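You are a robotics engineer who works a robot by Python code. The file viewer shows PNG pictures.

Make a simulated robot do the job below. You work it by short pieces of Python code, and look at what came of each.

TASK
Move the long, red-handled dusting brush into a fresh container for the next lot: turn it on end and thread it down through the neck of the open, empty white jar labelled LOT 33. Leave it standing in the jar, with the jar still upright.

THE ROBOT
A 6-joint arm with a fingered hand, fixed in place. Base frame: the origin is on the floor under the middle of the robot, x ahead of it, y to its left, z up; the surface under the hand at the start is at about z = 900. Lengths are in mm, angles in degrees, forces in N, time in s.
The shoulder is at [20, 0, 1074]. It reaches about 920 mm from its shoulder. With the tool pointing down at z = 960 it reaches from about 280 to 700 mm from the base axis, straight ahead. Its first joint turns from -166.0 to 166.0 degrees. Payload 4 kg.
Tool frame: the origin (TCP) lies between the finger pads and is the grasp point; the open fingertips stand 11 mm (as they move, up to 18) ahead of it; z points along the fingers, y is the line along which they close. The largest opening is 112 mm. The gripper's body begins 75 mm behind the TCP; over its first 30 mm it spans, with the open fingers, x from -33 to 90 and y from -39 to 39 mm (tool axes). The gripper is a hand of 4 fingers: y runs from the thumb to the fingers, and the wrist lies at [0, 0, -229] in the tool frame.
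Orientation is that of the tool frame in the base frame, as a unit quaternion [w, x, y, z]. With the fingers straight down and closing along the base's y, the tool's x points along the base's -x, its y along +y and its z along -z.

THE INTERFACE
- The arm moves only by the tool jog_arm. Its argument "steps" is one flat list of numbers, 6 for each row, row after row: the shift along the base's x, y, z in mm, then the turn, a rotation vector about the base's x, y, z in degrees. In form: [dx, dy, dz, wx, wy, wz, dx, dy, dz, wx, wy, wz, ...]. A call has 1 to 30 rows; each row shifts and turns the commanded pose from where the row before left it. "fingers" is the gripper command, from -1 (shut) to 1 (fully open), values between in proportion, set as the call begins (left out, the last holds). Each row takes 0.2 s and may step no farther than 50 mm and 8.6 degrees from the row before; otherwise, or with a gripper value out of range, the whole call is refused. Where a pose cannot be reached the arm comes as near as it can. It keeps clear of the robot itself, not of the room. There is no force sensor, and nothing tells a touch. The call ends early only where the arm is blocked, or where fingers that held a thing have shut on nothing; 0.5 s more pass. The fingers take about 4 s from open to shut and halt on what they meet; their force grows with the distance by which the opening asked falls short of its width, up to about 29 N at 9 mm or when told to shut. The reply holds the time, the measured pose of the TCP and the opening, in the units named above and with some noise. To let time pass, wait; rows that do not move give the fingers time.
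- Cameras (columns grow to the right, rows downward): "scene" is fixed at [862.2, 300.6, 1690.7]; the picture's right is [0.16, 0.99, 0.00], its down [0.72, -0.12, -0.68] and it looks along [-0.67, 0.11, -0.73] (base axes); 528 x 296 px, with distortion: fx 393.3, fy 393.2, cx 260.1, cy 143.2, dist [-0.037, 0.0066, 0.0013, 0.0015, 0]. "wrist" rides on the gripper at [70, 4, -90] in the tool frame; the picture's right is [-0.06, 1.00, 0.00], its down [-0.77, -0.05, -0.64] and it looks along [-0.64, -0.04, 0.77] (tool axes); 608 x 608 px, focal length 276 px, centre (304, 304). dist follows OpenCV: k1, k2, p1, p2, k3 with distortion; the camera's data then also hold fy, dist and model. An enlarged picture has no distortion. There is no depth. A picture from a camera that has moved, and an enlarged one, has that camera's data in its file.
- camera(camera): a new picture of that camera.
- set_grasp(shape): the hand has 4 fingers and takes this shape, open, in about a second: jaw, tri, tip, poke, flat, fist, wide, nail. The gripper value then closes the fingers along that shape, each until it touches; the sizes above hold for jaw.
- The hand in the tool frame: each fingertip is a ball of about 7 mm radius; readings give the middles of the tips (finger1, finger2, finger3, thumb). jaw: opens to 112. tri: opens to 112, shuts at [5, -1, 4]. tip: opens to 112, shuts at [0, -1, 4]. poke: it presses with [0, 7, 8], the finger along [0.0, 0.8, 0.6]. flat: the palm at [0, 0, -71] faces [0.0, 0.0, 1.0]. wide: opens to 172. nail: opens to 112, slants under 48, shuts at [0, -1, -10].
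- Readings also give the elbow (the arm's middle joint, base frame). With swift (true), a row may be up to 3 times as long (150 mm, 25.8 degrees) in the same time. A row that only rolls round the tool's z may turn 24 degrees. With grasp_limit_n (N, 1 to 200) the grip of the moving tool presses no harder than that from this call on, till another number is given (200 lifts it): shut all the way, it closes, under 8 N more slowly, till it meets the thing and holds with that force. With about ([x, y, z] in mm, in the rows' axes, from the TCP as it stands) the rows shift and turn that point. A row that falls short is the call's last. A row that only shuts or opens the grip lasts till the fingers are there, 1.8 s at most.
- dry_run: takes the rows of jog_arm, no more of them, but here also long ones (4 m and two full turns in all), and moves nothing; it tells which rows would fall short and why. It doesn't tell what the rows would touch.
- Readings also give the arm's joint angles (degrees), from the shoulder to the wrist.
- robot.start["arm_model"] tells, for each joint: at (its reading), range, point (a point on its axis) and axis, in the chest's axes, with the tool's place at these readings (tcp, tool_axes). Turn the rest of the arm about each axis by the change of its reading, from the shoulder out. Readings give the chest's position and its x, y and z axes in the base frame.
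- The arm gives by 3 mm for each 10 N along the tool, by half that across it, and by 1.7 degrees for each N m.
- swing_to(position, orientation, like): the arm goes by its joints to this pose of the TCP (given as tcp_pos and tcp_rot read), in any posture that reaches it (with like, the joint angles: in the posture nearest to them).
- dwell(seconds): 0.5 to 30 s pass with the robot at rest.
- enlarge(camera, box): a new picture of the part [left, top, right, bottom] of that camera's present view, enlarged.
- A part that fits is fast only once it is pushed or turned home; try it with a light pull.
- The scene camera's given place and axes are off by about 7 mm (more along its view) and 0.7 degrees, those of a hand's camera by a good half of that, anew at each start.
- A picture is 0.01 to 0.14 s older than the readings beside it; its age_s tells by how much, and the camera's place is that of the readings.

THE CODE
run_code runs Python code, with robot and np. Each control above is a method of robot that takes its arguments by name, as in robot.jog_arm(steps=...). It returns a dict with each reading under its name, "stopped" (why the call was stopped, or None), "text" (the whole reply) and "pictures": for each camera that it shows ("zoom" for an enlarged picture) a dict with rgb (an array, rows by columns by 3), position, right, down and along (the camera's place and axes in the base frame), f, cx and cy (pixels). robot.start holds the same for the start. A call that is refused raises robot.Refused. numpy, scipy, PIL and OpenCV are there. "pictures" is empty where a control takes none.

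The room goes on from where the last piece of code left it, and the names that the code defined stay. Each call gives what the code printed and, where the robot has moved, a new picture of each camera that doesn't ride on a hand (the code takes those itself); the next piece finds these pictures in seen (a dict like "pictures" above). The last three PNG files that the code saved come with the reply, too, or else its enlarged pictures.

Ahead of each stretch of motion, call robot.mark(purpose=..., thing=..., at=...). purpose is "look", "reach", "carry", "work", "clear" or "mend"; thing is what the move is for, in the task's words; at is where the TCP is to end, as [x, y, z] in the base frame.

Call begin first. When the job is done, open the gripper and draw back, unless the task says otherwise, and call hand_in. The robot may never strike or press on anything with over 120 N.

Request:
begin()

```text
The code runs in /workdir/runs/start0.
time: 0.0
tcp_pos: [373.5, 143.9, 1262.0]
tcp_rot: [0.0, 0.0, 1.0, 0.0]
opening: 112.1
shape: jaw
fingertips: [[19.4, 62.5, 5.1], [-0.3, 62.4, 4.8], [-18.8, 61.9, 4.8], [-0.4, -64.2, 2.6]]
joint angles: [-22.0, 6.3, 0.0, 84.4, -0.6, 89.3, -67.4]
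elbow: [93.6, 30.8, 1454.6]
chest position: [-0.5, 0.1, 1073.8]
chest axes: [[1.0, 0.0, 0.0], [0.0, 1.0, 0.0], [0.0, 0.0, 1.0]]
at 0 s; pictures: scene
```

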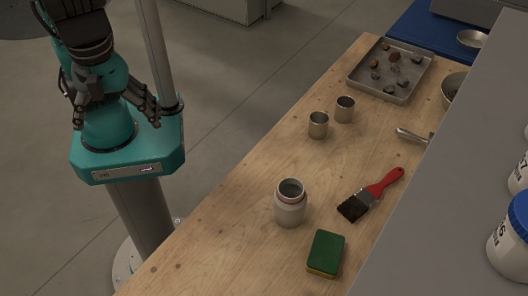

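```python
from PIL import Image
print(robot.start.keys())
print(robot.start['arm_model'])
r=robot.camera(camera='scene'); p=r['pictures']['scene']; print({k:v for k,v in p.items() if k!='rgb'})
Image.fromarray(p['rgb']).resize((1584,888),Image.LANCZOS).save('s.png')
S0=p
r=robot.camera(camera='wrist'); p=r['pictures']['wrist']; print({k:v for k,v in p.items() if k!='rgb'})
W0=p
Image.fromarray(p['rgb']).resize((1216,1216),Image.LANCZOS).save('w.png')
r=robot.enlarge(camera='scene',box=[255,150,425,285]); p=r['pictures']['zoom']; print({k:v for k,v in p.items() if k!='rgb'},p['rgb'].shape)
Z0=p
Image.fromarray(p['rgb']).save('z.png')
```

```text
dict_keys(['stopped', 'text', 'time', 'tcp_pos', 'tcp_rot', 'opening', 'shape', 'fingertips', 'joint angles', 'elbow', 'chest position', 'chest axes', 'pictures', 'arm_model'])
{'at': [-22.02, 6.26, 0.0, 84.4, -0.59, 89.34, -67.39], 'range': [[-164.0, 164.0], [-84.0, 118.0], [0.0, 0.0], [2.0, 147.0], [-84.0, 84.0], [-115.0, 115.0], [-172.0, 172.0]], 'point': [[20.0, 0.0, -164.7], [20.0, 0.0, 0.0], [31.8, 4.8, 115.8], [93.6, 29.8, 382.1], [301.6, 113.9, 416.8], [373.2, 143.7, 415.9], [373.2, 143.8, 345.9]], 'axis': [[0.0, 0.0, -1.0], [-0.375, 0.927, 0.0], [0.0, 0.0, 0.0], [-0.375, 0.927, 0.0], [-0.0107, -0.0043, -0.9999], [-0.3845, 0.9231, 0.0001], [0.0, 0.0001, -1.0]], 'slides': [False, False, False, False, False, False, False], 'tcp': [373.2, 143.8, 187.1], 'tool_axes': [[-1.0, 0.0, 0.0], [0.0, 1.0, 0.0001], [0.0, 0.0001, -1.0]]}
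{'position': array([ 862.2,  300.6, 1690.7]), 'right': array([0.1592, 0.9873, 0.    ]), 'down': array([ 0.7226, -0.1165, -0.6814]), 'along': array([-0.6727,  0.1084, -0.732 ]), 'f': 393.3, 'cx': 260.1, 'cy': 143.2, 'fy': 393.2, 'dist': array([-0.037 ,  0.0066,  0.0013,  0.0015,  0.    ]), 'model': 'radial', 'age_s': 0.043}
{'position': array([ 304.6,  148.2, 1351. ]), 'right': array([6.37e-02, 9.98e-01, 4.00e-04]), 'down': array([ 0.7642, -0.0491,  0.6431]), 'along': array([ 0.6418, -0.0405, -0.7658]), 'f': 276.3, 'cx': 304.0, 'cy': 304.0, 'age_s': 0.029}
{'position': array([ 862.2,  300.6, 1690.7]), 'right': array([0.1592, 0.9873, 0.    ]), 'down': array([ 0.7226, -0.1165, -0.6814]), 'along': array([-0.6727,  0.1084, -0.732 ]), 'f': 855.6, 'cx': 88.8, 'cy': -14.8, 'age_s': 0.043} (296, 528, 3)
at 0 s; pictures: s.png, w.png, z.png
```

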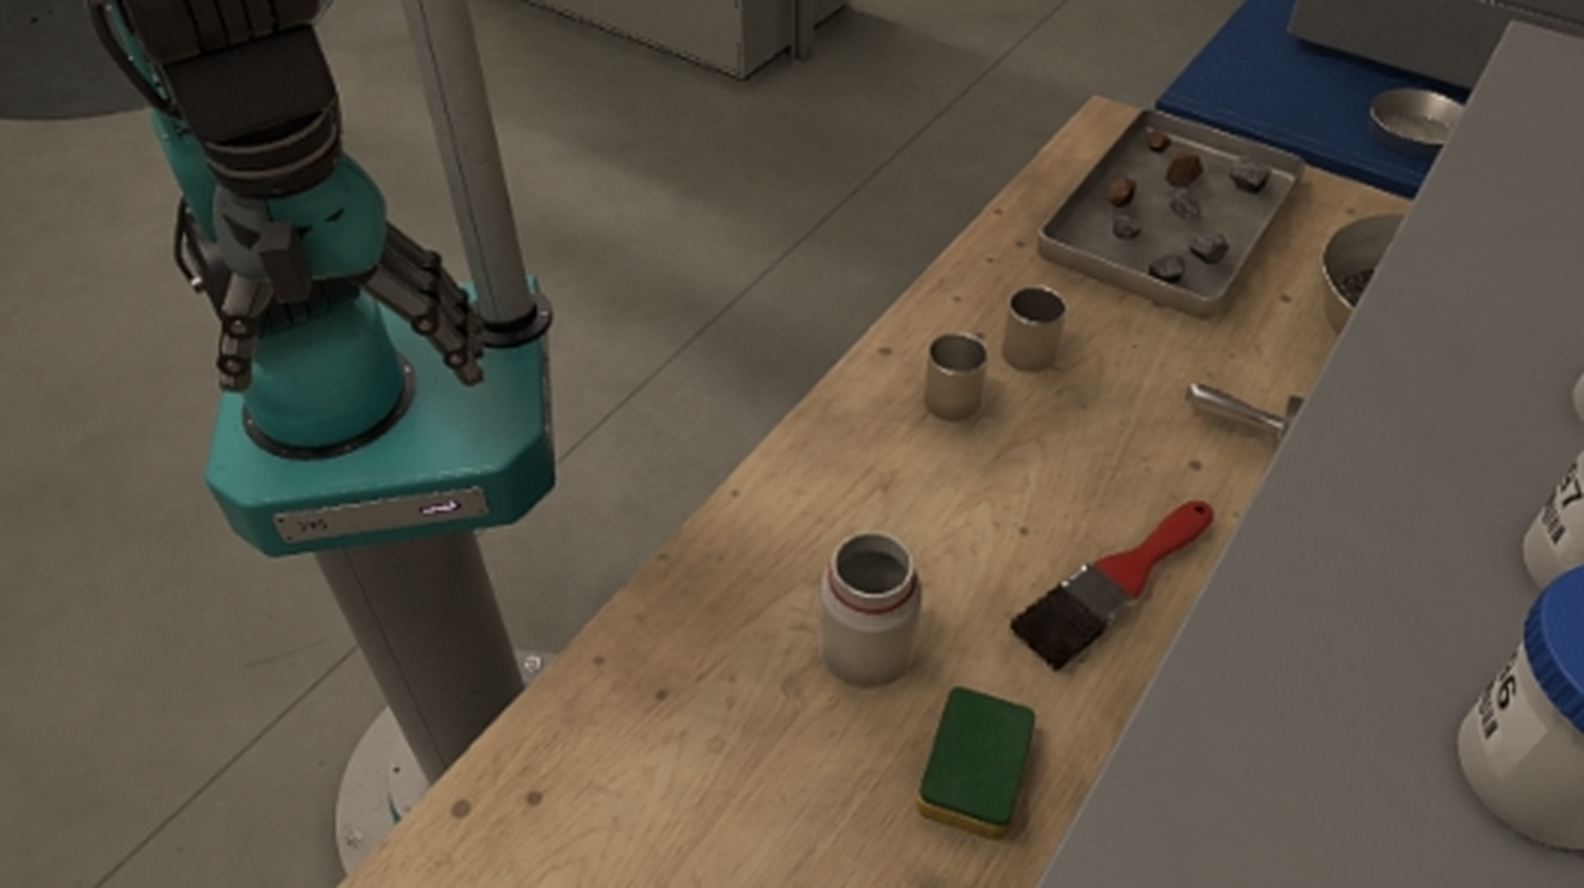

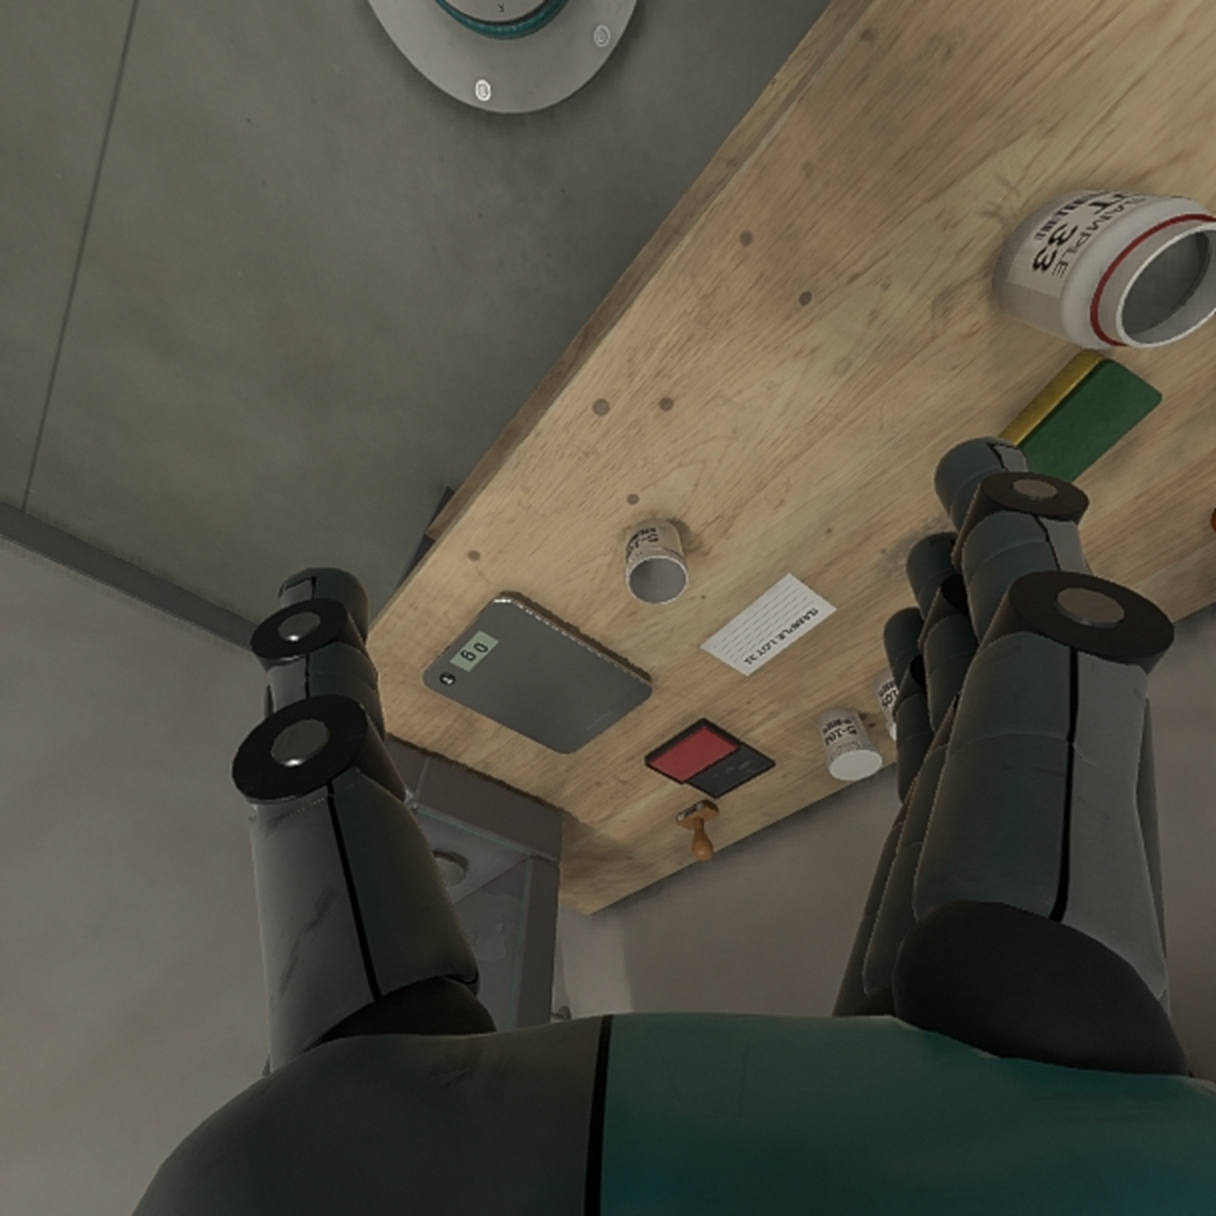

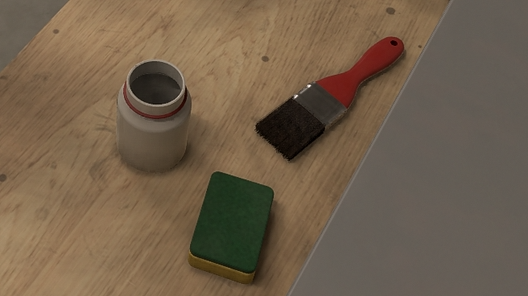

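```python
def zoom(cam,box,name,sc=3):
    r=robot.enlarge(camera=cam,box=box); p=r['pictures']['zoom']
    h,w=p['rgb'].shape[:2]
    Image.fromarray(p['rgb']).resize((w*sc,h*sc),Image.BICUBIC).save(name)
    print(name,(w,h),p['f'],p['cx'],p['cy'])
    return p
ZJ=zoom('scene',[245,175,337,231],'zj.png')
ZB=zoom('scene',[320,162,426,226],'zb.png')
WJ=zoom('wrist',[478,70,608,200],'wj.png',2)
```

```text
zj.png (528, 296) 2075.1 100.7 -168.1
zb.png (528, 296) 1810.2 -257.8 -86.8
wj.png (608, 608) 1292.4 -813.8 1094.4
at 0 s; pictures: zj.png, zb.png, wj.png
```

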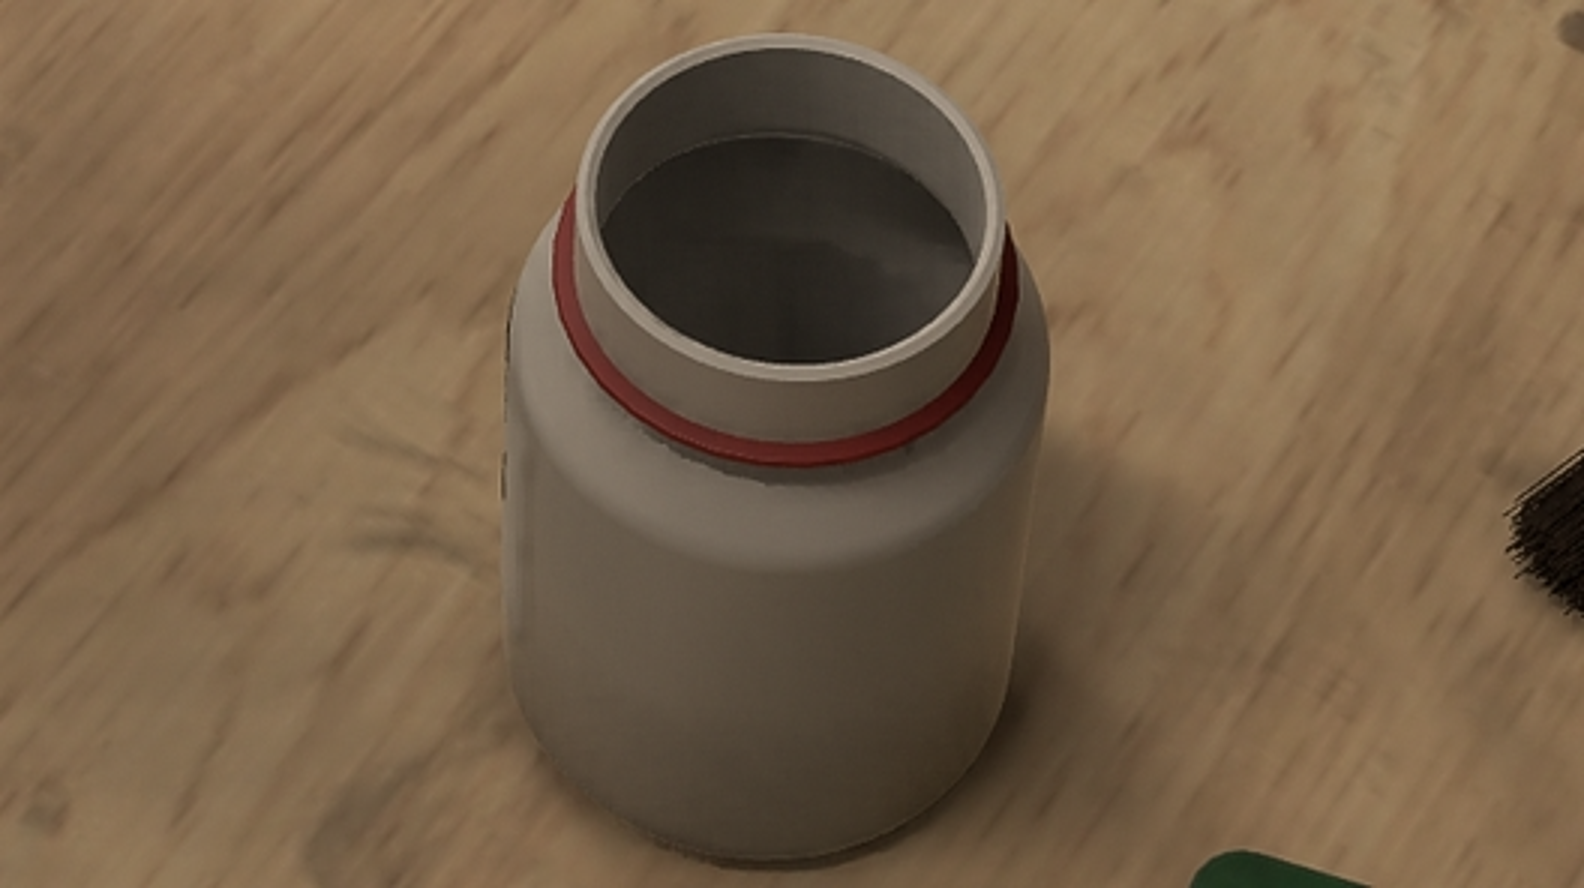

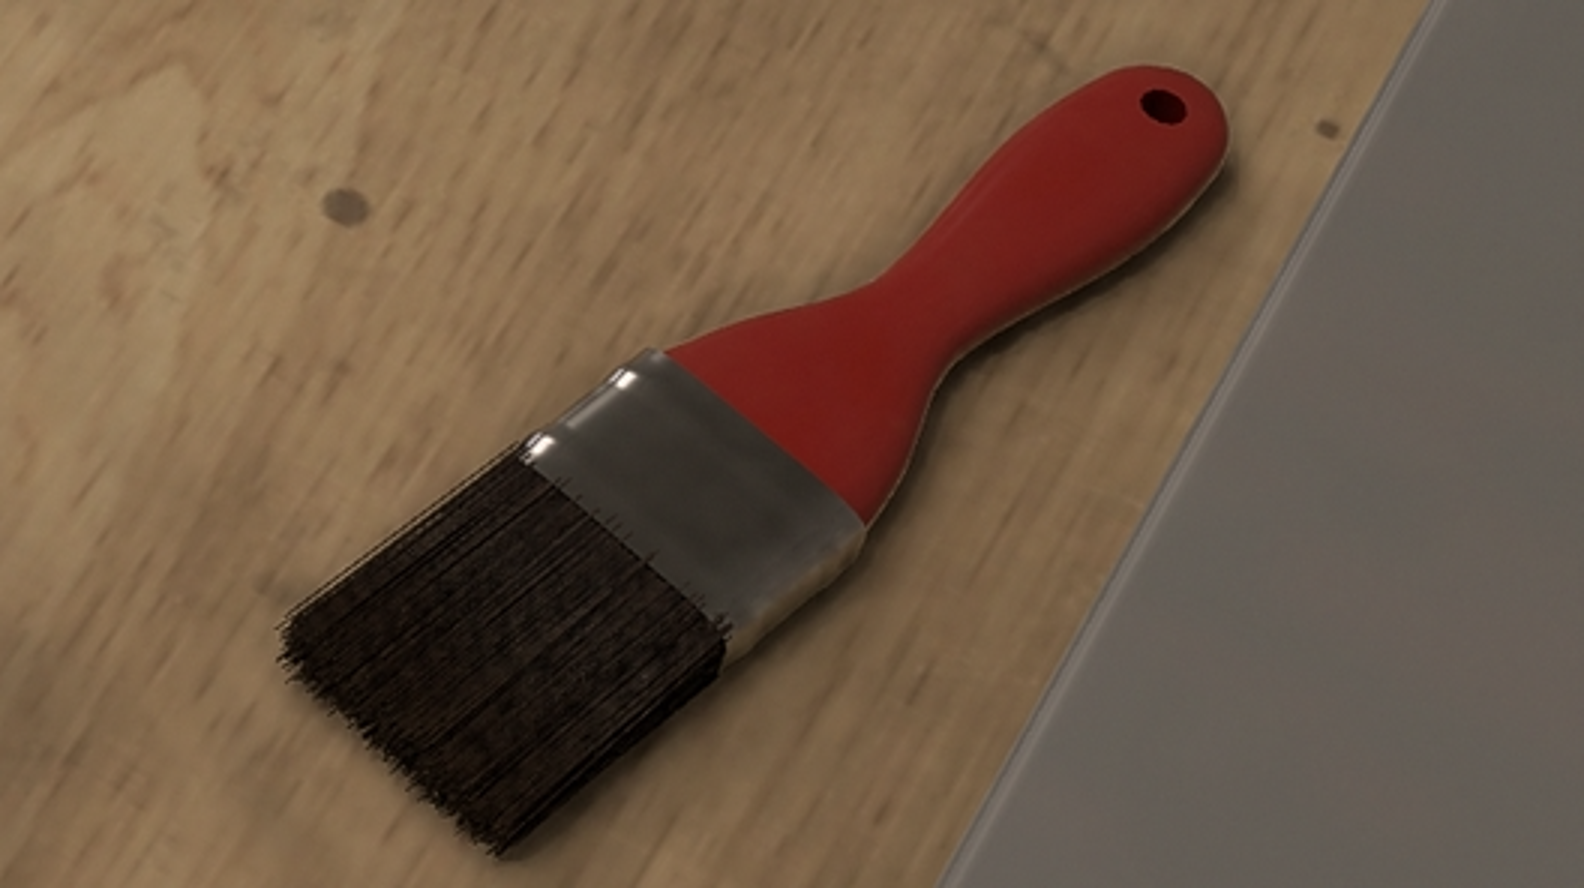

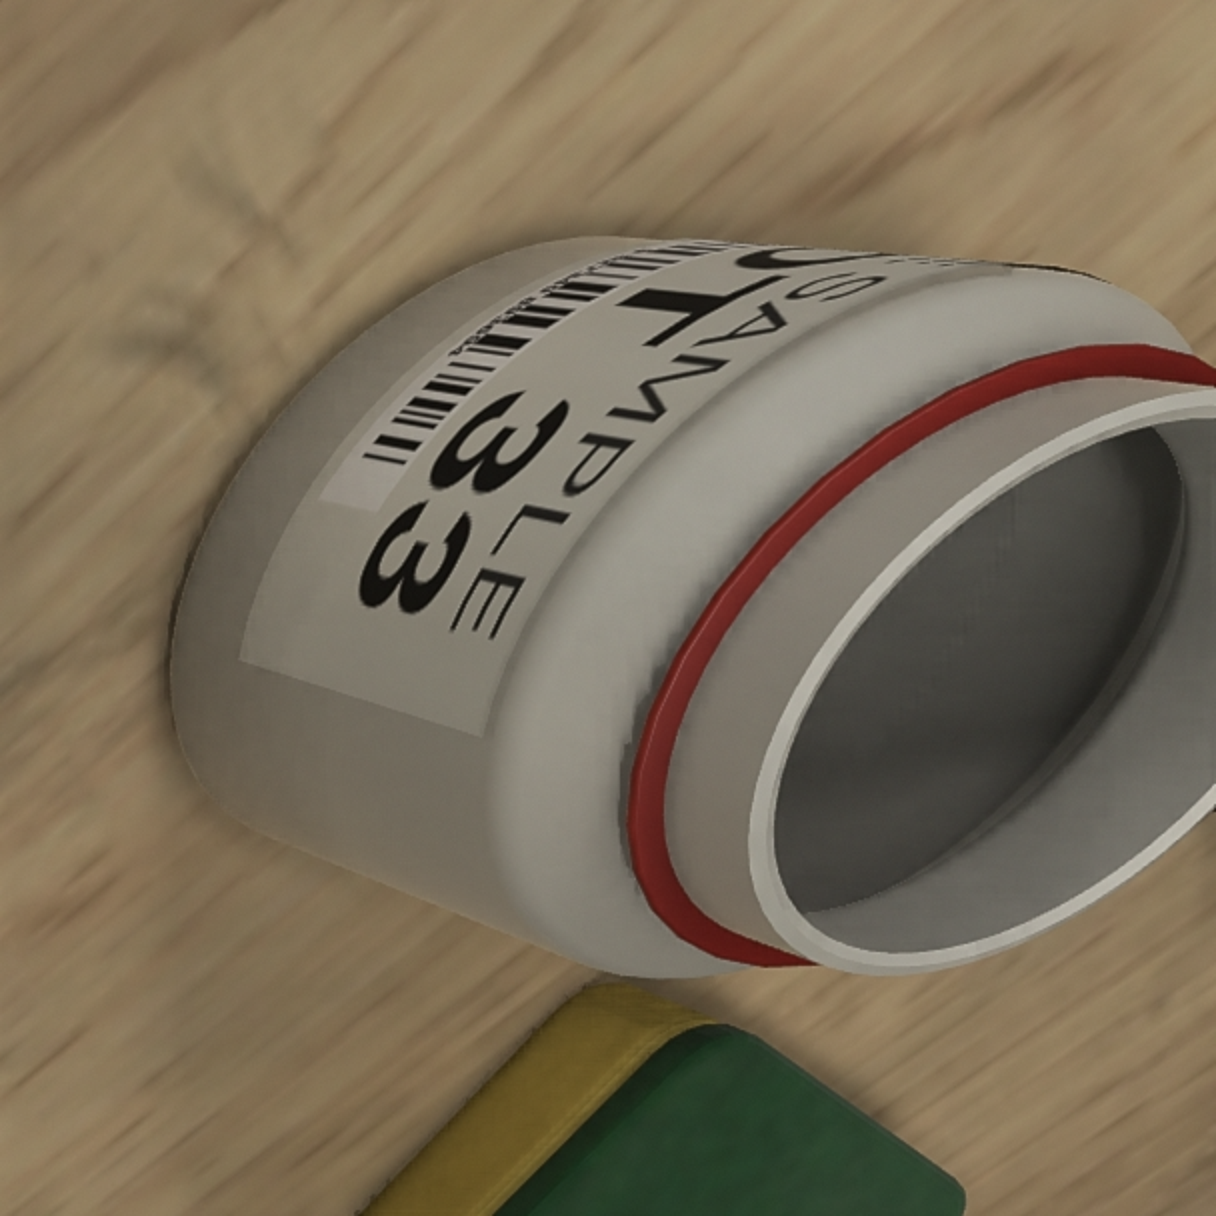

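```python
import cv2
from scipy.spatial.transform import Rotation as Rot
from scipy.optimize import least_squares
np.set_printoptions(precision=2,suppress=True)
def ray(p,u,v,sc=1):
    u=(u+0.5)/sc-0.5; v=(v+0.5)/sc-0.5
    fy=p.get('fy',p['f'])
    if p.get('dist') is not None:
        K=np.array([[p['f'],0,p['cx']],[0,fy,p['cy']],[0,0,1]])
        x,y=cv2.undistortPoints(np.array([[[u,v]]],float),K,np.array(p['dist']))[0,0]
    else:
        x=(u-p['cx'])/p['f']; y=(v-p['cy'])/fy
    d=np.array(p['along'])+x*np.array(p['right'])+y*np.array(p['down'])
    return np.array(p['position']),d/np.linalg.norm(d)
def onz(p,u,v,z,sc=1):
    o,d=ray(p,u,v,sc); return o+d*(z-o[2])/d[2]
def tri(*rs):
    A=np.zeros((3,3));b=np.zeros(3)
    for o,d in rs:
        M=np.eye(3)-np.outer(d,d);A+=M;b+=M@o
    X=np.linalg.solve(A,b)
    return X,[round(float(np.linalg.norm(np.cross(X-o,d))),1) for o,d in rs]
def proj(p,X,sc=1):
    X=np.atleast_2d(X)-p['position']
    z=X@p['along']; x=X@p['right']/z; y=X@p['down']/z
    if p.get('dist') is not None:
        k1,k2,p1,p2,k3=p['dist']; r2=x*x+y*y; rad=1+k1*r2+k2*r2*r2
        x,y=x*rad+2*p1*x*y+p2*(r2+2*x*x),y*rad+p1*(r2+2*y*y)+2*p2*x*y
    return (np.c_[p['cx']+p['f']*x,p['cy']+p.get('fy',p['f'])*y]+0.5)*sc-0.5
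# knots
for a,b in [((461,809),(601,407)),((535,799),(666,404)),((599,660),(746,238)),((661,695),(805,298))]:
    print(tri(ray(S0,*a,3),ray(W0,*b,2)))
inner=[(780,47),(596,195),(795,365),(986,215),(650,88),(920,92),(650,310),(930,322)]
def circ(P):
    A=np.c_[2*P[:,:2],np.ones(len(P))]; s=np.linalg.lstsq(A,(P[:,:2]**2).sum(1),rcond=None)[0]
    r=np.sqrt(s[2]+s[0]**2+s[1]**2); return s[:2],2*r,np.linalg.norm(P[:,:2]-s[:2],axis=1)-r
wi=[(775,840),(810,915),(900,953),(1000,933),(1100,878),(1200,797),(1200,418),(1100,440),(1000,492),(900,580),(820,690)]
for z in (990,1000,1010,1020,1030):
    print(z,circ(np.array([onz(ZJ,*a,z,3) for a in inner]))[:2],circ(np.array([onz(WJ,*a,z,2) for a in wi]))[:2])
print('base',circ(np.array([onz(ZJ,*a,902,3) for a in [(512,690),(570,785),(660,840),(770,862),(880,835),(960,775),(1005,700)]])))
for n,a,z in [('hole',(1163,106),912),('end',(1200,82),910),('f1',(655,349),912),('f2',(866,528),912),('f3',(522,447),912),('f4',(730,635),912),('b1',(280,630),912),('b2',(500,835),912),('n1',(880,280),909),('n2',(950,365),907),('h1',(1030,125),909),('h2',(1145,248),907)]:
    print(n,onz(ZB,*a,z,3))
```

```text
(array([464.82, 134.38, 907.16]), [2.3, 2.3])
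(array([465.63, 186.31, 907.43]), [2.2, 2.2])
(array([358.16, 238.6 , 906.84]), [1.1, 1.1])
(array([396.73, 283.36, 908.05]), [0.8, 0.8])
990 (array([361.4 , 449.93]), np.float64(54.457270015074975)) (array([389.42, 472.38]), np.float64(57.55014373847934))
1000 (array([368.54, 447.8 ]), np.float64(53.68008619868242)) (array([387.07, 463.4 ]), np.float64(55.95595693132415))
1010 (array([375.69, 445.67]), np.float64(52.902902382274156)) (array([384.72, 454.42]), np.float64(54.361770124179))
1020 (array([382.84, 443.54]), np.float64(52.12571856586622)) (array([382.37, 445.44]), np.float64(52.76758331702827))
1030 (array([389.98, 441.41]), np.float64(51.34853474947224)) (array([380.02, 436.46]), np.float64(51.17339650988962))
base (array([375.5 , 446.64]), np.float64(74.77180218990652), array([-0.19,  0.18, -0.01,  0.31, -0.27, -0.39,  0.37]))
hole [294.24 753.52 912.  ]
end [288.44 763.74 910.  ]
f1 [332.46 642.44 912.  ]
f2 [374.9  665.56 912.  ]
f3 [349.07 612.38 912.  ]
f4 [392.11 634.83 912.  ]
b1 [378.97 559.66 912.  ]
b2 [423.48 583.88 912.  ]
n1 [322.14 688.91 909.  ]
n2 [340.8  695.32 907.  ]
h1 [292.42 729.24 909.  ]
h2 [321.48 740.   907.  ]
at 0 s; pictures: none, as the robot has not moved
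```

```python
AM=robot.start['arm_model']; CH=np.array([0,0,1074.])
q0=np.array(AM['at']); PT=np.array(AM['point']); AX=np.array(AM['axis']); RG=np.array(AM['range'])
def fk(q,pts=False):
    R=np.eye(3);t=np.zeros(3);P=[]
    for i in range(7):
        P.append(R@PT[i]+t+CH)
        if i==2: continue
        Ri=Rot.from_rotvec(AX[i]/np.linalg.norm(AX[i])*np.radians(q[i]-q0[i])).as_matrix()
        t=t+R@(PT[i]-Ri@PT[i]); R=R@Ri
    p=R@np.array(AM['tcp'])+t+CH; Rt=R@np.array(AM['tool_axes']).T
    return (p,Rt,np.array(P)) if pts else (p,Rt)
IDX=[0,1,3,4,5,6]
def ik(p,R,qi):
    def f(x):
        q=np.zeros(7);q[IDX]=x;pp,RR=fk(q)
        return np.r_[pp-p,200*Rot.from_matrix(RR@R.T).as_rotvec()]
    lo=RG[IDX,0].copy(); lo[2]=13
    s=least_squares(f,np.clip(np.array(qi)[IDX],lo+.01,RG[IDX,1]-.01),bounds=(lo,RG[IDX,1]))
    q=np.zeros(7);q[IDX]=s.x;return q,float(np.linalg.norm(s.fun))
def q2R(q): return Rot.from_quat([q[1],q[2],q[3],q[0]]).as_matrix()
def graspR(h,th,ph):
    z=np.array([0,0,-1.]);x=h;y=np.cross(z,x)
    R=np.c_[x,y,z]
    return R@Rot.from_euler('x',-ph,degrees=True).as_matrix()@Rot.from_euler('y',th,degrees=True).as_matrix()
h=np.array([-0.507,0.862,0]);h/=np.linalg.norm(h);E=np.array([288.4,763.7,912])
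for s in (150,160):
  for th,ph in [(0,0),(8,2.5),(10,3),(12,3.5),(14,4)]:
    R=graspR(h,th,ph); p=E-s*h-11*R[:,2]+[0,0,2]
    print(s,th,ph,p,R[:,2],ik(p,R,[-60,60,0,40,0,70,30]))
print(robot.start['text'])
HZ=zoom('scene',[55,60,185,140],'hz.png')
```

```text
150 0 0 [364.45 634.41 925.  ] [ 0.  0. -1.] (array([-61.5 ,  77.9 ,   0.  ,  13.  ,   0.03,  84.52,  31.  ]), 21.226451618418572)
150 8 2.5 [364.81 632.85 924.88] [-0.03  0.14 -0.99] (array([-57.41,  74.82,   0.  ,  20.46, -22.09,  75.86,  48.76]), 9.029817711610113)
150 10 3 [364.93 632.47 924.82] [-0.04  0.18 -0.98] (array([-56.38,  74.3 ,   0.  ,  21.9 , -26.16,  73.58,  51.57]), 6.758209537551212)
150 12 3.5 [365.04 632.1  924.74] [-0.05  0.21 -0.98] (array([-55.42,  73.96,   0.  ,  23.  , -29.7 ,  71.45,  53.84]), 4.478915363077169)
150 14 4 [365.15 631.73 924.65] [-0.06  0.24 -0.97] (array([-54.5 ,  73.75,   0.  ,  23.85, -32.85,  69.41,  55.71]), 2.1973931661306265)
160 0 0 [369.52 625.79 925.  ] [ 0.  0. -1.] (array([-60.81,  77.86,   0.  ,  13.  ,   0.03,  85.28,  30.32]), 17.88657882773735)
160 8 2.5 [369.88 624.23 924.88] [-0.03  0.14 -0.99] (array([-56.46,  74.37,   0.  ,  21.4 , -23.46,  75.91,  49.1 ]), 6.446197011645321)
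160 10 3 [370.   623.85 924.82] [-0.04  0.18 -0.98] (array([-55.44,  73.88,   0.  ,  22.79, -27.46,  73.64,  51.82]), 4.285057818305549)
160 12 3.5 [370.11 623.48 924.74] [-0.05  0.21 -0.98] (array([-54.48,  73.57,   0.  ,  23.83, -30.94,  71.53,  54.03]), 2.102600685860462)
160 14 4 [370.22 623.12 924.65] [-0.06  0.24 -0.97] (array([-53.72,  72.58,   0.  ,  26.46, -32.43,  68.61,  54.28]), 3.904073801127043e-12)
time: 0.0
tcp_pos: [373.5, 143.9, 1262.0]
tcp_rot: [0.0, 0.0, 1.0, 0.0]
opening: 112.1
shape: jaw
fingertips: [[19.4, 62.5, 5.1], [-0.3, 62.4, 4.8], [-18.8, 61.9, 4.8], [-0.4, -64.2, 2.6]]
joint angles: [-22.0, 6.3, 0.0, 84.4, -0.6, 89.3, -67.4]
elbow: [93.6, 30.8, 1454.6]
chest position: [-0.5, 0.1, 1073.8]
chest axes: [[1.0, 0.0, 0.0], [0.0, 1.0, 0.0], [0.0, 0.0, 1.0]]
hz.png (528, 296) 1432.9 780.2 307.9
at 0 s; pictures: hz.png
```

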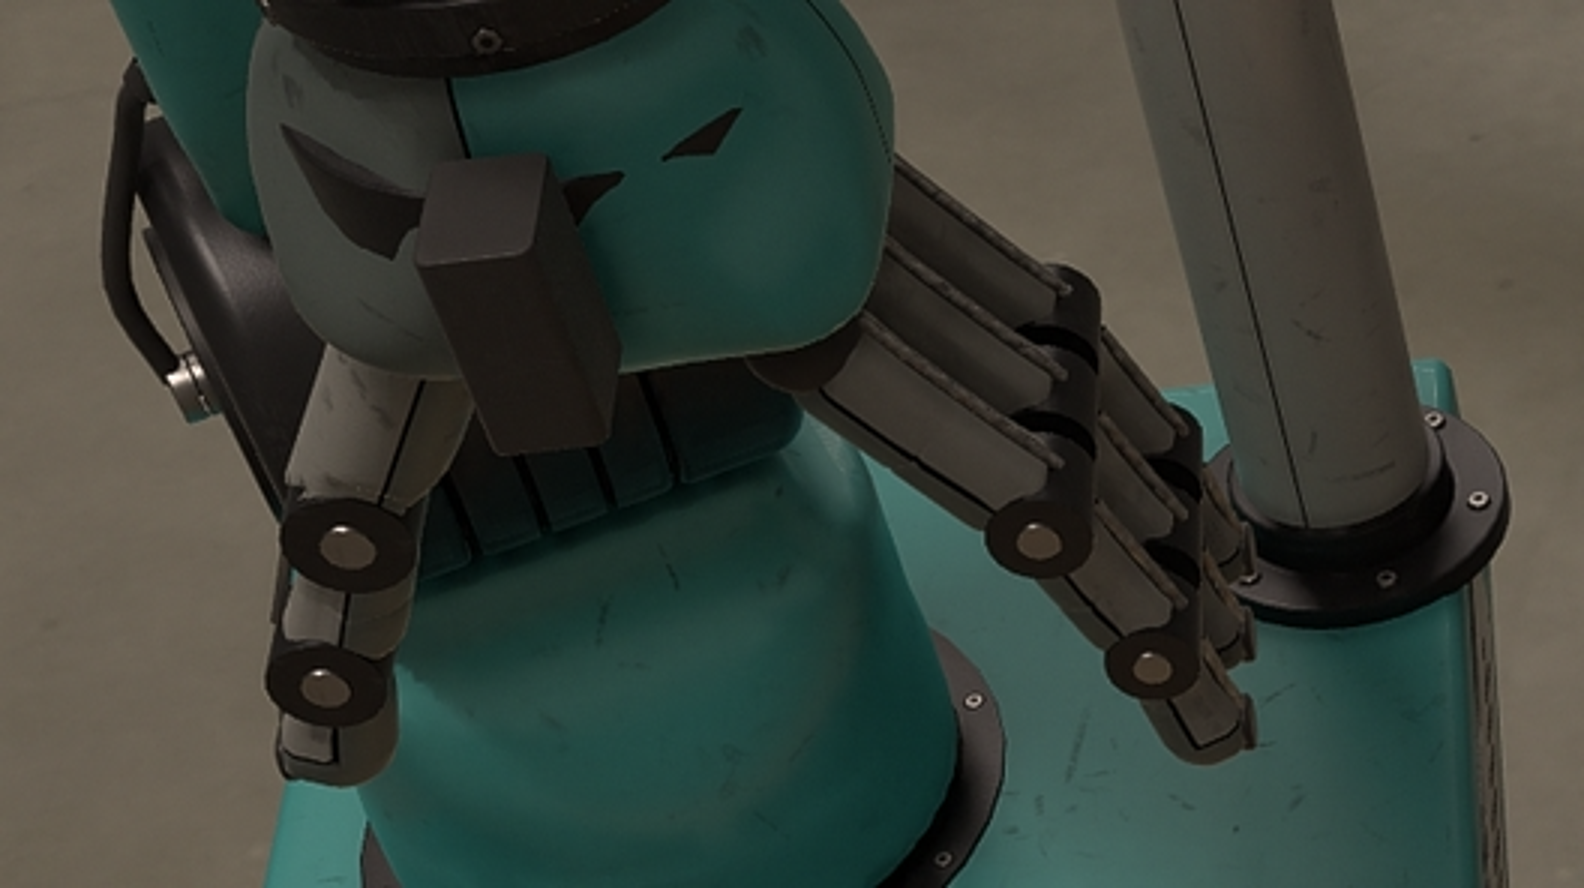

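```python
P0=np.array(robot.start['tcp_pos']);R0=q2R(robot.start['tcp_rot'])
def row(pa,Ra,pb,Rb): return list(np.r_[pb-pa,Rot.from_matrix(Rb@Ra.T).as_rotvec(degrees=True)])
for s,th,ph in [(160,0,0),(160,12,3.5),(160,14,4),(150,8,8),(160,8,6),(160,10,6)]:
    R=graspR(h,th,ph); p=E-s*h-11*R[:,2]+[0,0,2]
    r=robot.dry_run(steps=[float(x) for x in row(P0,R0,p,R)])
    print(s,th,ph,ik(p,R,[-60,60,0,40,0,70,30]),'\n  ',r['text'])
for t in robot.start['fingertips']:
    print(proj(HZ,P0+R0@np.array(t),3))
```

```text
160 0 0 (array([-60.81,  77.86,   0.  ,  13.  ,   0.03,  85.28,  30.32]), 17.88657882773735) 
   would fall short: row 1 (row 1: the arm is stretched; short by 43.0 mm and 4.0 degrees; no clear posture reaches the last pose from here; it does with the tool turned by [29.0, -8.0, 0.0] degrees about the base axes)
fingertips at the last pose, as now bent (base frame): [[413.0, 673.0, 919.0], [423.0, 657.0, 919.0], [432.0, 641.0, 919.0], [314.0, 593.0, 921.0]]
160 12 3.5 (array([-54.48,  73.57,   0.  ,  23.83, -30.94,  71.53,  54.03]), 2.102600685860462) 
   would fall short: row 1 (row 1: the arm is stretched; short by 7.0 mm and 1.0 degrees; no clear posture reaches the last pose from here; it does with the tool turned by [15.0, -4.0, -2.0] degrees about the base axes)
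fingertips at the last pose, as now bent (base frame): [[413.0, 672.0, 927.0], [423.0, 656.0, 923.0], [433.0, 640.0, 919.0], [315.0, 592.0, 917.0]]
160 14 4 (array([-53.72,  72.58,   0.  ,  26.46, -32.43,  68.61,  54.28]), 3.904073801127043e-12) 
   every row is in reach
fingertips at the last pose, as now bent (base frame): [[413.0, 671.0, 928.0], [423.0, 656.0, 923.0], [433.0, 640.0, 919.0], [315.0, 591.0, 917.0]]
150 8 8 (array([-59.65,  68.46,   0.  ,  34.83,  -7.58,  65.67,  35.83]), 2.1064880742078614e-12) 
   every row is in reach
fingertips at the last pose, as now bent (base frame): [[407.0, 680.0, 931.0], [417.0, 664.0, 928.0], [427.0, 648.0, 925.0], [309.0, 601.0, 912.0]]
160 8 6 (array([-58.05,  69.73,   0.  ,  31.82, -12.15,  69.01,  38.88]), 4.001620335175619e-13) 
   every row is in reach
fingertips at the last pose, as now bent (base frame): [[412.0, 672.0, 928.0], [422.0, 656.0, 926.0], [432.0, 640.0, 923.0], [314.0, 592.0, 915.0]]
160 10 6 (array([-57.04,  68.6 ,   0.  ,  34.65, -15.66,  66.12,  40.97]), 3.951685193973025e-13) 
   every row is in reach
fingertips at the last pose, as now bent (base frame): [[413.0, 672.0, 929.0], [422.0, 656.0, 926.0], [432.0, 640.0, 923.0], [314.0, 592.0, 915.0]]
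[[1190.03  523.47]]
[[1186.15  609.93]]
[[1179.89  696.24]]
[[291.29 694.44]]
at 0 s; pictures: scene
```

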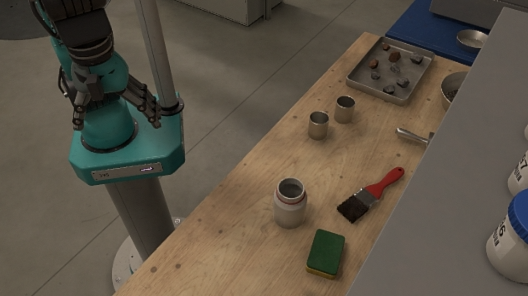

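```python
o,d1=ray(S0,1510,22,3);_,d2=ray(S0,1040,886,3);nS=np.cross(d1,d2);nS/=np.linalg.norm(nS)
if (np.array([0,0,1000])-o)@nS<0:nS=-nS
oS=o
for z in (1100,1200,1300,1400): print(z,onz(S0,1510,22,z,3),onz(S0,1040,886,z,3))
for X in [(370,620,925),(370,600,1150),(370,600,1300),(373,144,1490),(365,480,1400),(382,444,1300)]: print(X,(np.array(X)-oS)@nS)
print('sponge',[onz(S0,*a,930,3) for a in [(955,688),(1036,708),(1008,825),(918,795)]])
print('cups',onz(S0,953,398,905,3),onz(S0,1032,348,905,3),'pole',onz(S0,508,318,905,3))
Rg=graspR(h,10,5)
def carryR(al):
    lat=np.cross([0,0,1.],h)
    Rb=Rot.from_rotvec(lat*np.pi/2).as_matrix()
    a0=np.degrees(np.arctan2(-h[1],-h[0]))
    return Rot.from_euler('z',al-a0,degrees=True).as_matrix()@Rb
for al in (0,10,20,30,40,50,60):
    R=carryR(al)@Rg
    for z in (1200,1065):
        q,e=ik(np.array([382,444,z])-11*R[:,2],R,[-55,40,0,110,0,-60,-80])
        print(al,z,q,round(e,1),fk(q,True)[2][4:6].round().tolist())
```

```text
1100 [-132.59 1224.28 1100.  ] [ 650.34  466.94 1100.  ]
1200 [  35.82 1067.91 1200.  ] [ 686.2   438.78 1200.  ]
1300 [ 204.23  911.54 1300.  ] [ 722.07  410.62 1300.  ]
1400 [ 372.63  755.17 1400.  ] [ 757.94  382.46 1400.  ]
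(370, 620, 925) 76.59276002542651
(370, 600, 1150) 101.50765612679247
(370, 600, 1300) 108.54474627184166
(373, 144, 1490) 442.7660464751227
(365, 480, 1400) 202.86419744503115
(382, 444, 1300) 212.21299930845134
sponge [array([437.84, 497.86, 930.  ]), array([463.31, 551.55, 930.  ]), array([545.75, 506.13, 930.  ]), array([514.94, 451.35, 930.  ])]
cups [124.55 581.91 905.  ] [ 70.32 675.63 905.  ] pole [-55.83 171.01 905.  ]
0 1200 [-83.07  31.45   0.   102.87  74.51  -1.03 -46.86] 0.0 [[71.0, 418.0, 1256.0], [147.0, 423.0, 1242.0]]
0 1065 [-83.14  46.28   0.   110.76  76.08  -6.81 -24.83] 0.0 [[71.0, 425.0, 1124.0], [147.0, 423.0, 1107.0]]
10 1200 [-80.79  25.69   0.   112.73  66.11 -10.77 -46.01] 0.0 [[81.0, 374.0, 1265.0], [154.0, 383.0, 1242.0]]
10 1065 [-81.24  43.02   0.   120.33  72.74 -19.29 -21.71] 0.0 [[80.0, 388.0, 1129.0], [154.0, 383.0, 1107.0]]
20 1200 [-76.6   20.48   0.   120.21  55.94 -21.29 -49.4 ] 0.0 [[99.0, 332.0, 1275.0], [168.0, 344.0, 1242.0]]
20 1065 [-77.94  40.56   0.   127.92  69.84 -33.15 -20.93] 0.0 [[96.0, 354.0, 1133.0], [168.0, 344.0, 1107.0]]
30 1200 [-69.66  15.73   0.   125.29  41.   -31.36 -58.81] 0.0 [[128.0, 292.0, 1287.0], [189.0, 308.0, 1242.0]]
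30 1065 [-72.86  38.35   0.   133.29  64.77 -48.07 -24.66] 0.0 [[120.0, 325.0, 1139.0], [189.0, 309.0, 1107.0]]
40 1200 [-58.77  12.12   0.   127.91  17.42 -38.42 -76.53] 0.0 [[171.0, 248.0, 1298.0], [215.0, 277.0, 1242.0]]
40 1065 [-63.87  33.87   0.   135.77  43.27 -62.3  -46.79] 0.0 [[163.0, 291.0, 1162.0], [215.0, 277.0, 1107.0]]
50 1200 [-44.97  11.78   0.   128.1  -12.76 -39.03 -99.87] 0.0 [[224.0, 204.0, 1299.0], [247.0, 251.0, 1242.0]]
50 1065 [ -40.4    32.61    0.    135.84  -34.51  -64.02 -124.31] 0.0 [[265.0, 209.0, 1169.0], [247.0, 251.0, 1107.0]]
60 1200 [ -33.4    15.04    0.    125.89  -37.87  -32.81 -118.95] 0.0 [[276.0, 169.0, 1289.0], [282.0, 230.0, 1242.0]]
60 1065 [ -29.8    37.93    0.    133.92  -63.26  -50.53 -153.85] 0.0 [[312.0, 167.0, 1141.0], [282.0, 230.0, 1107.0]]
at 0 s; pictures: none, as the robot has not moved
```

```python
CP=P0.copy();CR=R0.copy();LOG=[]
def rows_from(poses):
    st=[];pa,Ra=CP,CR
    for pb,Rb in poses:
        st+=row(pa,Ra,np.array(pb,float),Rb);pa,Ra=np.array(pb,float),Rb
    return [float(x) for x in st]
def run(poses,**kw):
    global CP,CR
    r=robot.jog_arm(steps=rows_from(poses),**kw)
    CP,CR=np.array(poses[-1][0],float),poses[-1][1]
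    print(r['text']);print('cmd',CP,'err',np.array(r['tcp_pos'])-CP,Rot.from_matrix(q2R(r['tcp_rot'])@CR.T).as_rotvec(degrees=True))
    LOG.append(r);return r
def line(p,R,n,ease=True,pa=None,Ra=None):
    pa=CP if pa is None else pa;Ra=CR if Ra is None else Ra
    p=np.array(p,float);w=Rot.from_matrix(R@Ra.T).as_rotvec();out=[]
    for i in range(1,n+1):
        t=i/n; s=(1-np.cos(np.pi*t))/2 if ease else t
        out.append((pa+s*(p-pa),Rot.from_rotvec(s*w).as_matrix()@Ra))
    return out
def wrist(name,sc=2):
    r=robot.camera(camera='wrist');p=r['pictures']['wrist']
    Image.fromarray(p['rgb']).resize((608*sc,608*sc),Image.BICUBIC).save(name);return p
poses=line([368,490,1135],Rg,13)
print(robot.dry_run(steps=rows_from(poses))['text'])
robot.mark(purpose='reach',thing='red-handled dusting brush',at=[368,622,925])
r=run(poses,fingers=0.35)
W1=wrist('w1.png');C1=(CP.copy(),CR.copy())
```

```text
every row is in reach
fingertips at the last pose, as now bent (base frame): [[411.0, 538.0, 1138.0], [421.0, 522.0, 1135.0], [431.0, 506.0, 1132.0], [313.0, 458.0, 1126.0]]
time: 3.2
tcp_pos: [367.2, 492.4, 1135.6]
tcp_rot: [-0.054, 0.493, 0.865, 0.08]
opening: 75.5
shape: jaw
fingertips: [[19.3, 44.0, 4.7], [-0.4, 44.4, 5.3], [-19.5, 43.9, 5.2], [0.3, -45.5, 2.8]]
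joint angles: [-48.0, 39.2, 0.0, 56.7, -30.6, 74.2, 47.5]
elbow: [202.0, 203.7, 1350.3]
joints allow a turn about the tool's z of: [120.0, -220.0]
chest position: [-0.5, 0.1, 1073.8]
chest axes: [[1.0, 0.0, 0.0], [0.0, 1.0, 0.0], [0.0, 0.0, 1.0]]
cmd [ 368.  490. 1135.] err [-0.8  2.4  0.6] [-0.1   0.08 -0.25]
at 3 s; pictures: scene, w1.png
```

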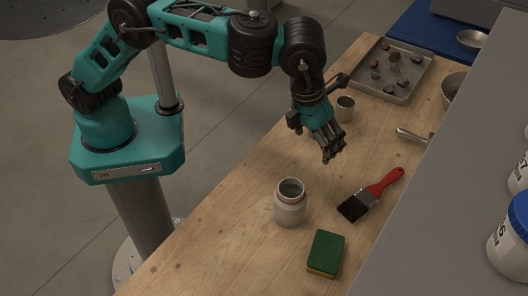

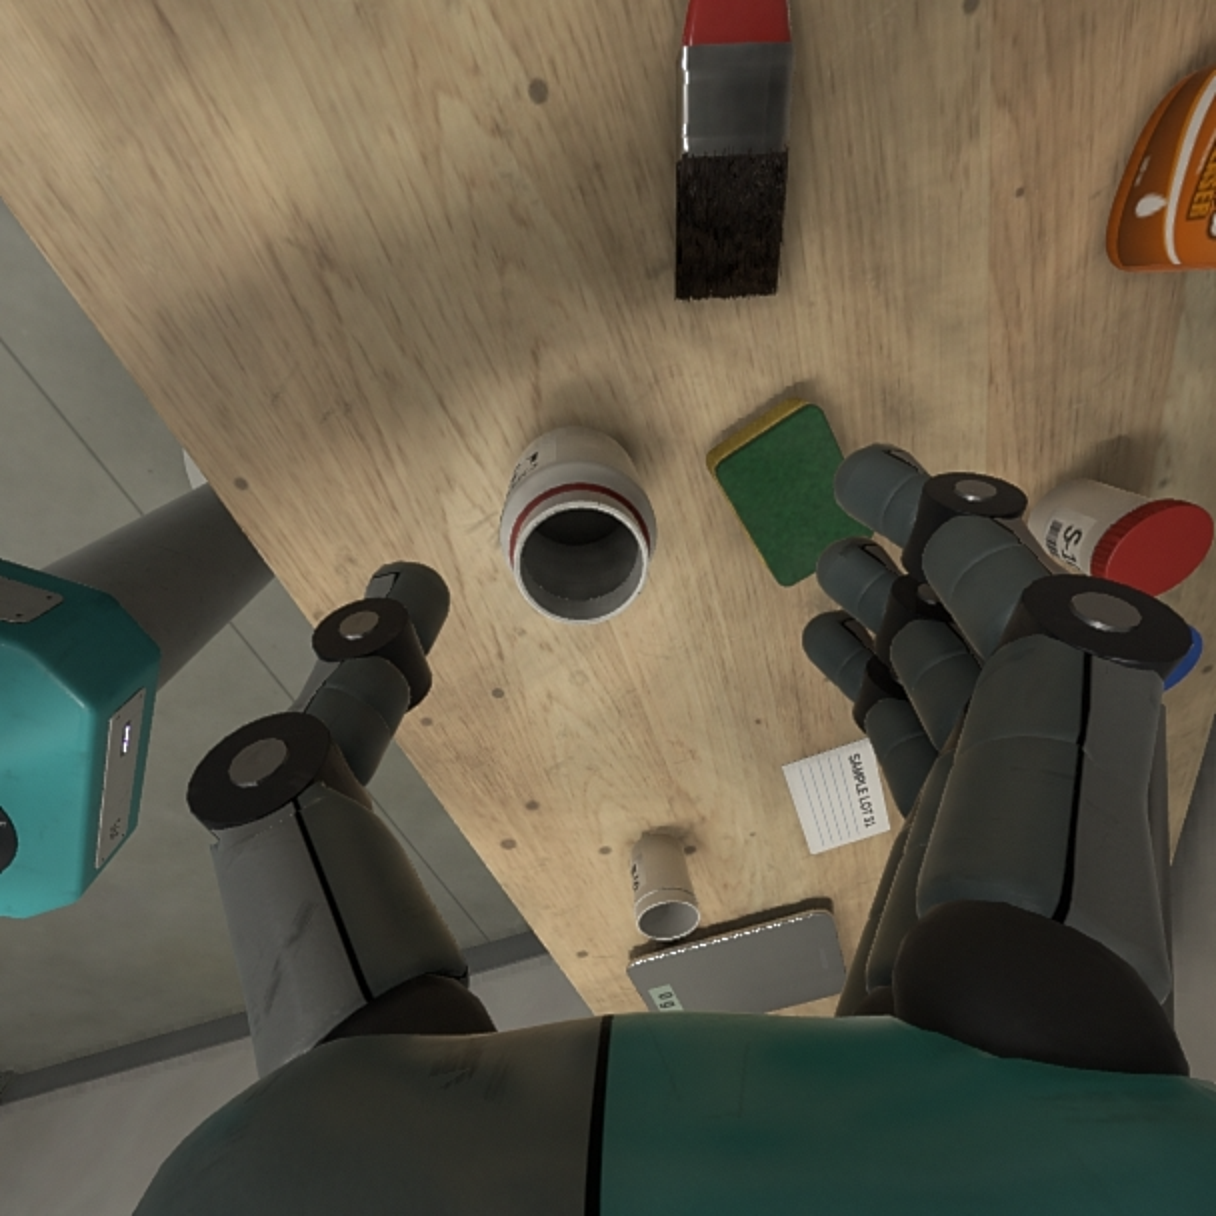

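```python
def avgpose(n=6):
    ps=[];Rs=[]
    for i in range(n):
        r=robot.camera(camera='wrist');p=r['pictures']['wrist']
        ps.append(p['position']);Rs.append(np.c_[p['right'],p['down'],p['along']])
    print(r['text'][:300]);print(np.array(ps))
    return np.mean(ps,0),Rot.from_matrix(np.array(Rs)).mean().as_matrix()
A1=avgpose(4);print(W1['position'])
W1=wrist('w1.png')
for a,b in [((601,407),(508,844)),((666,404),(532,805)),((746,238),(427,722)),((805,298),(498,693)),((632,499),(604,850)),((473,555),(582,954))]:
    print(tri(ray(W0,*a,2),ray(W1,*b,2)))
W1B=zoom('wrist',[250,0,410,160],'w1b.png',2)
W1J=zoom('wrist',[230,200,350,320],'w1j.png',2)
H1=zoom('scene',[290,115,382,171],'h1.png')
```

```text
taken
[[ 337.1  533.9 1236.3]
 [ 337.1  533.9 1236.3]
 [ 337.1  533.9 1236.3]
 [ 337.1  533.9 1236.3]]
[ 337.1  533.9 1236.3]
(array([465.08, 132.45, 913.84]), [2.0, 2.0])
(array([466.17, 183.91, 912.66]), [1.8, 1.8])
(array([359.92, 236.44, 912.14]), [2.0, 2.0])
(array([398.27, 281.73, 911.24]), [1.9, 1.9])
(array([548.43, 154.07, 912.7 ]), [1.6, 1.6])
(array([598.54,   0.16, 914.41]), [2.4, 2.4])
w1b.png (608, 608) 1050.1 205.2 1155.2
w1j.png (608, 608) 1400.1 374.9 526.9
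h1.png (528, 296) 2075.1 -137.2 149.4
at 3 s; pictures: w1b.png, w1j.png, h1.png
```

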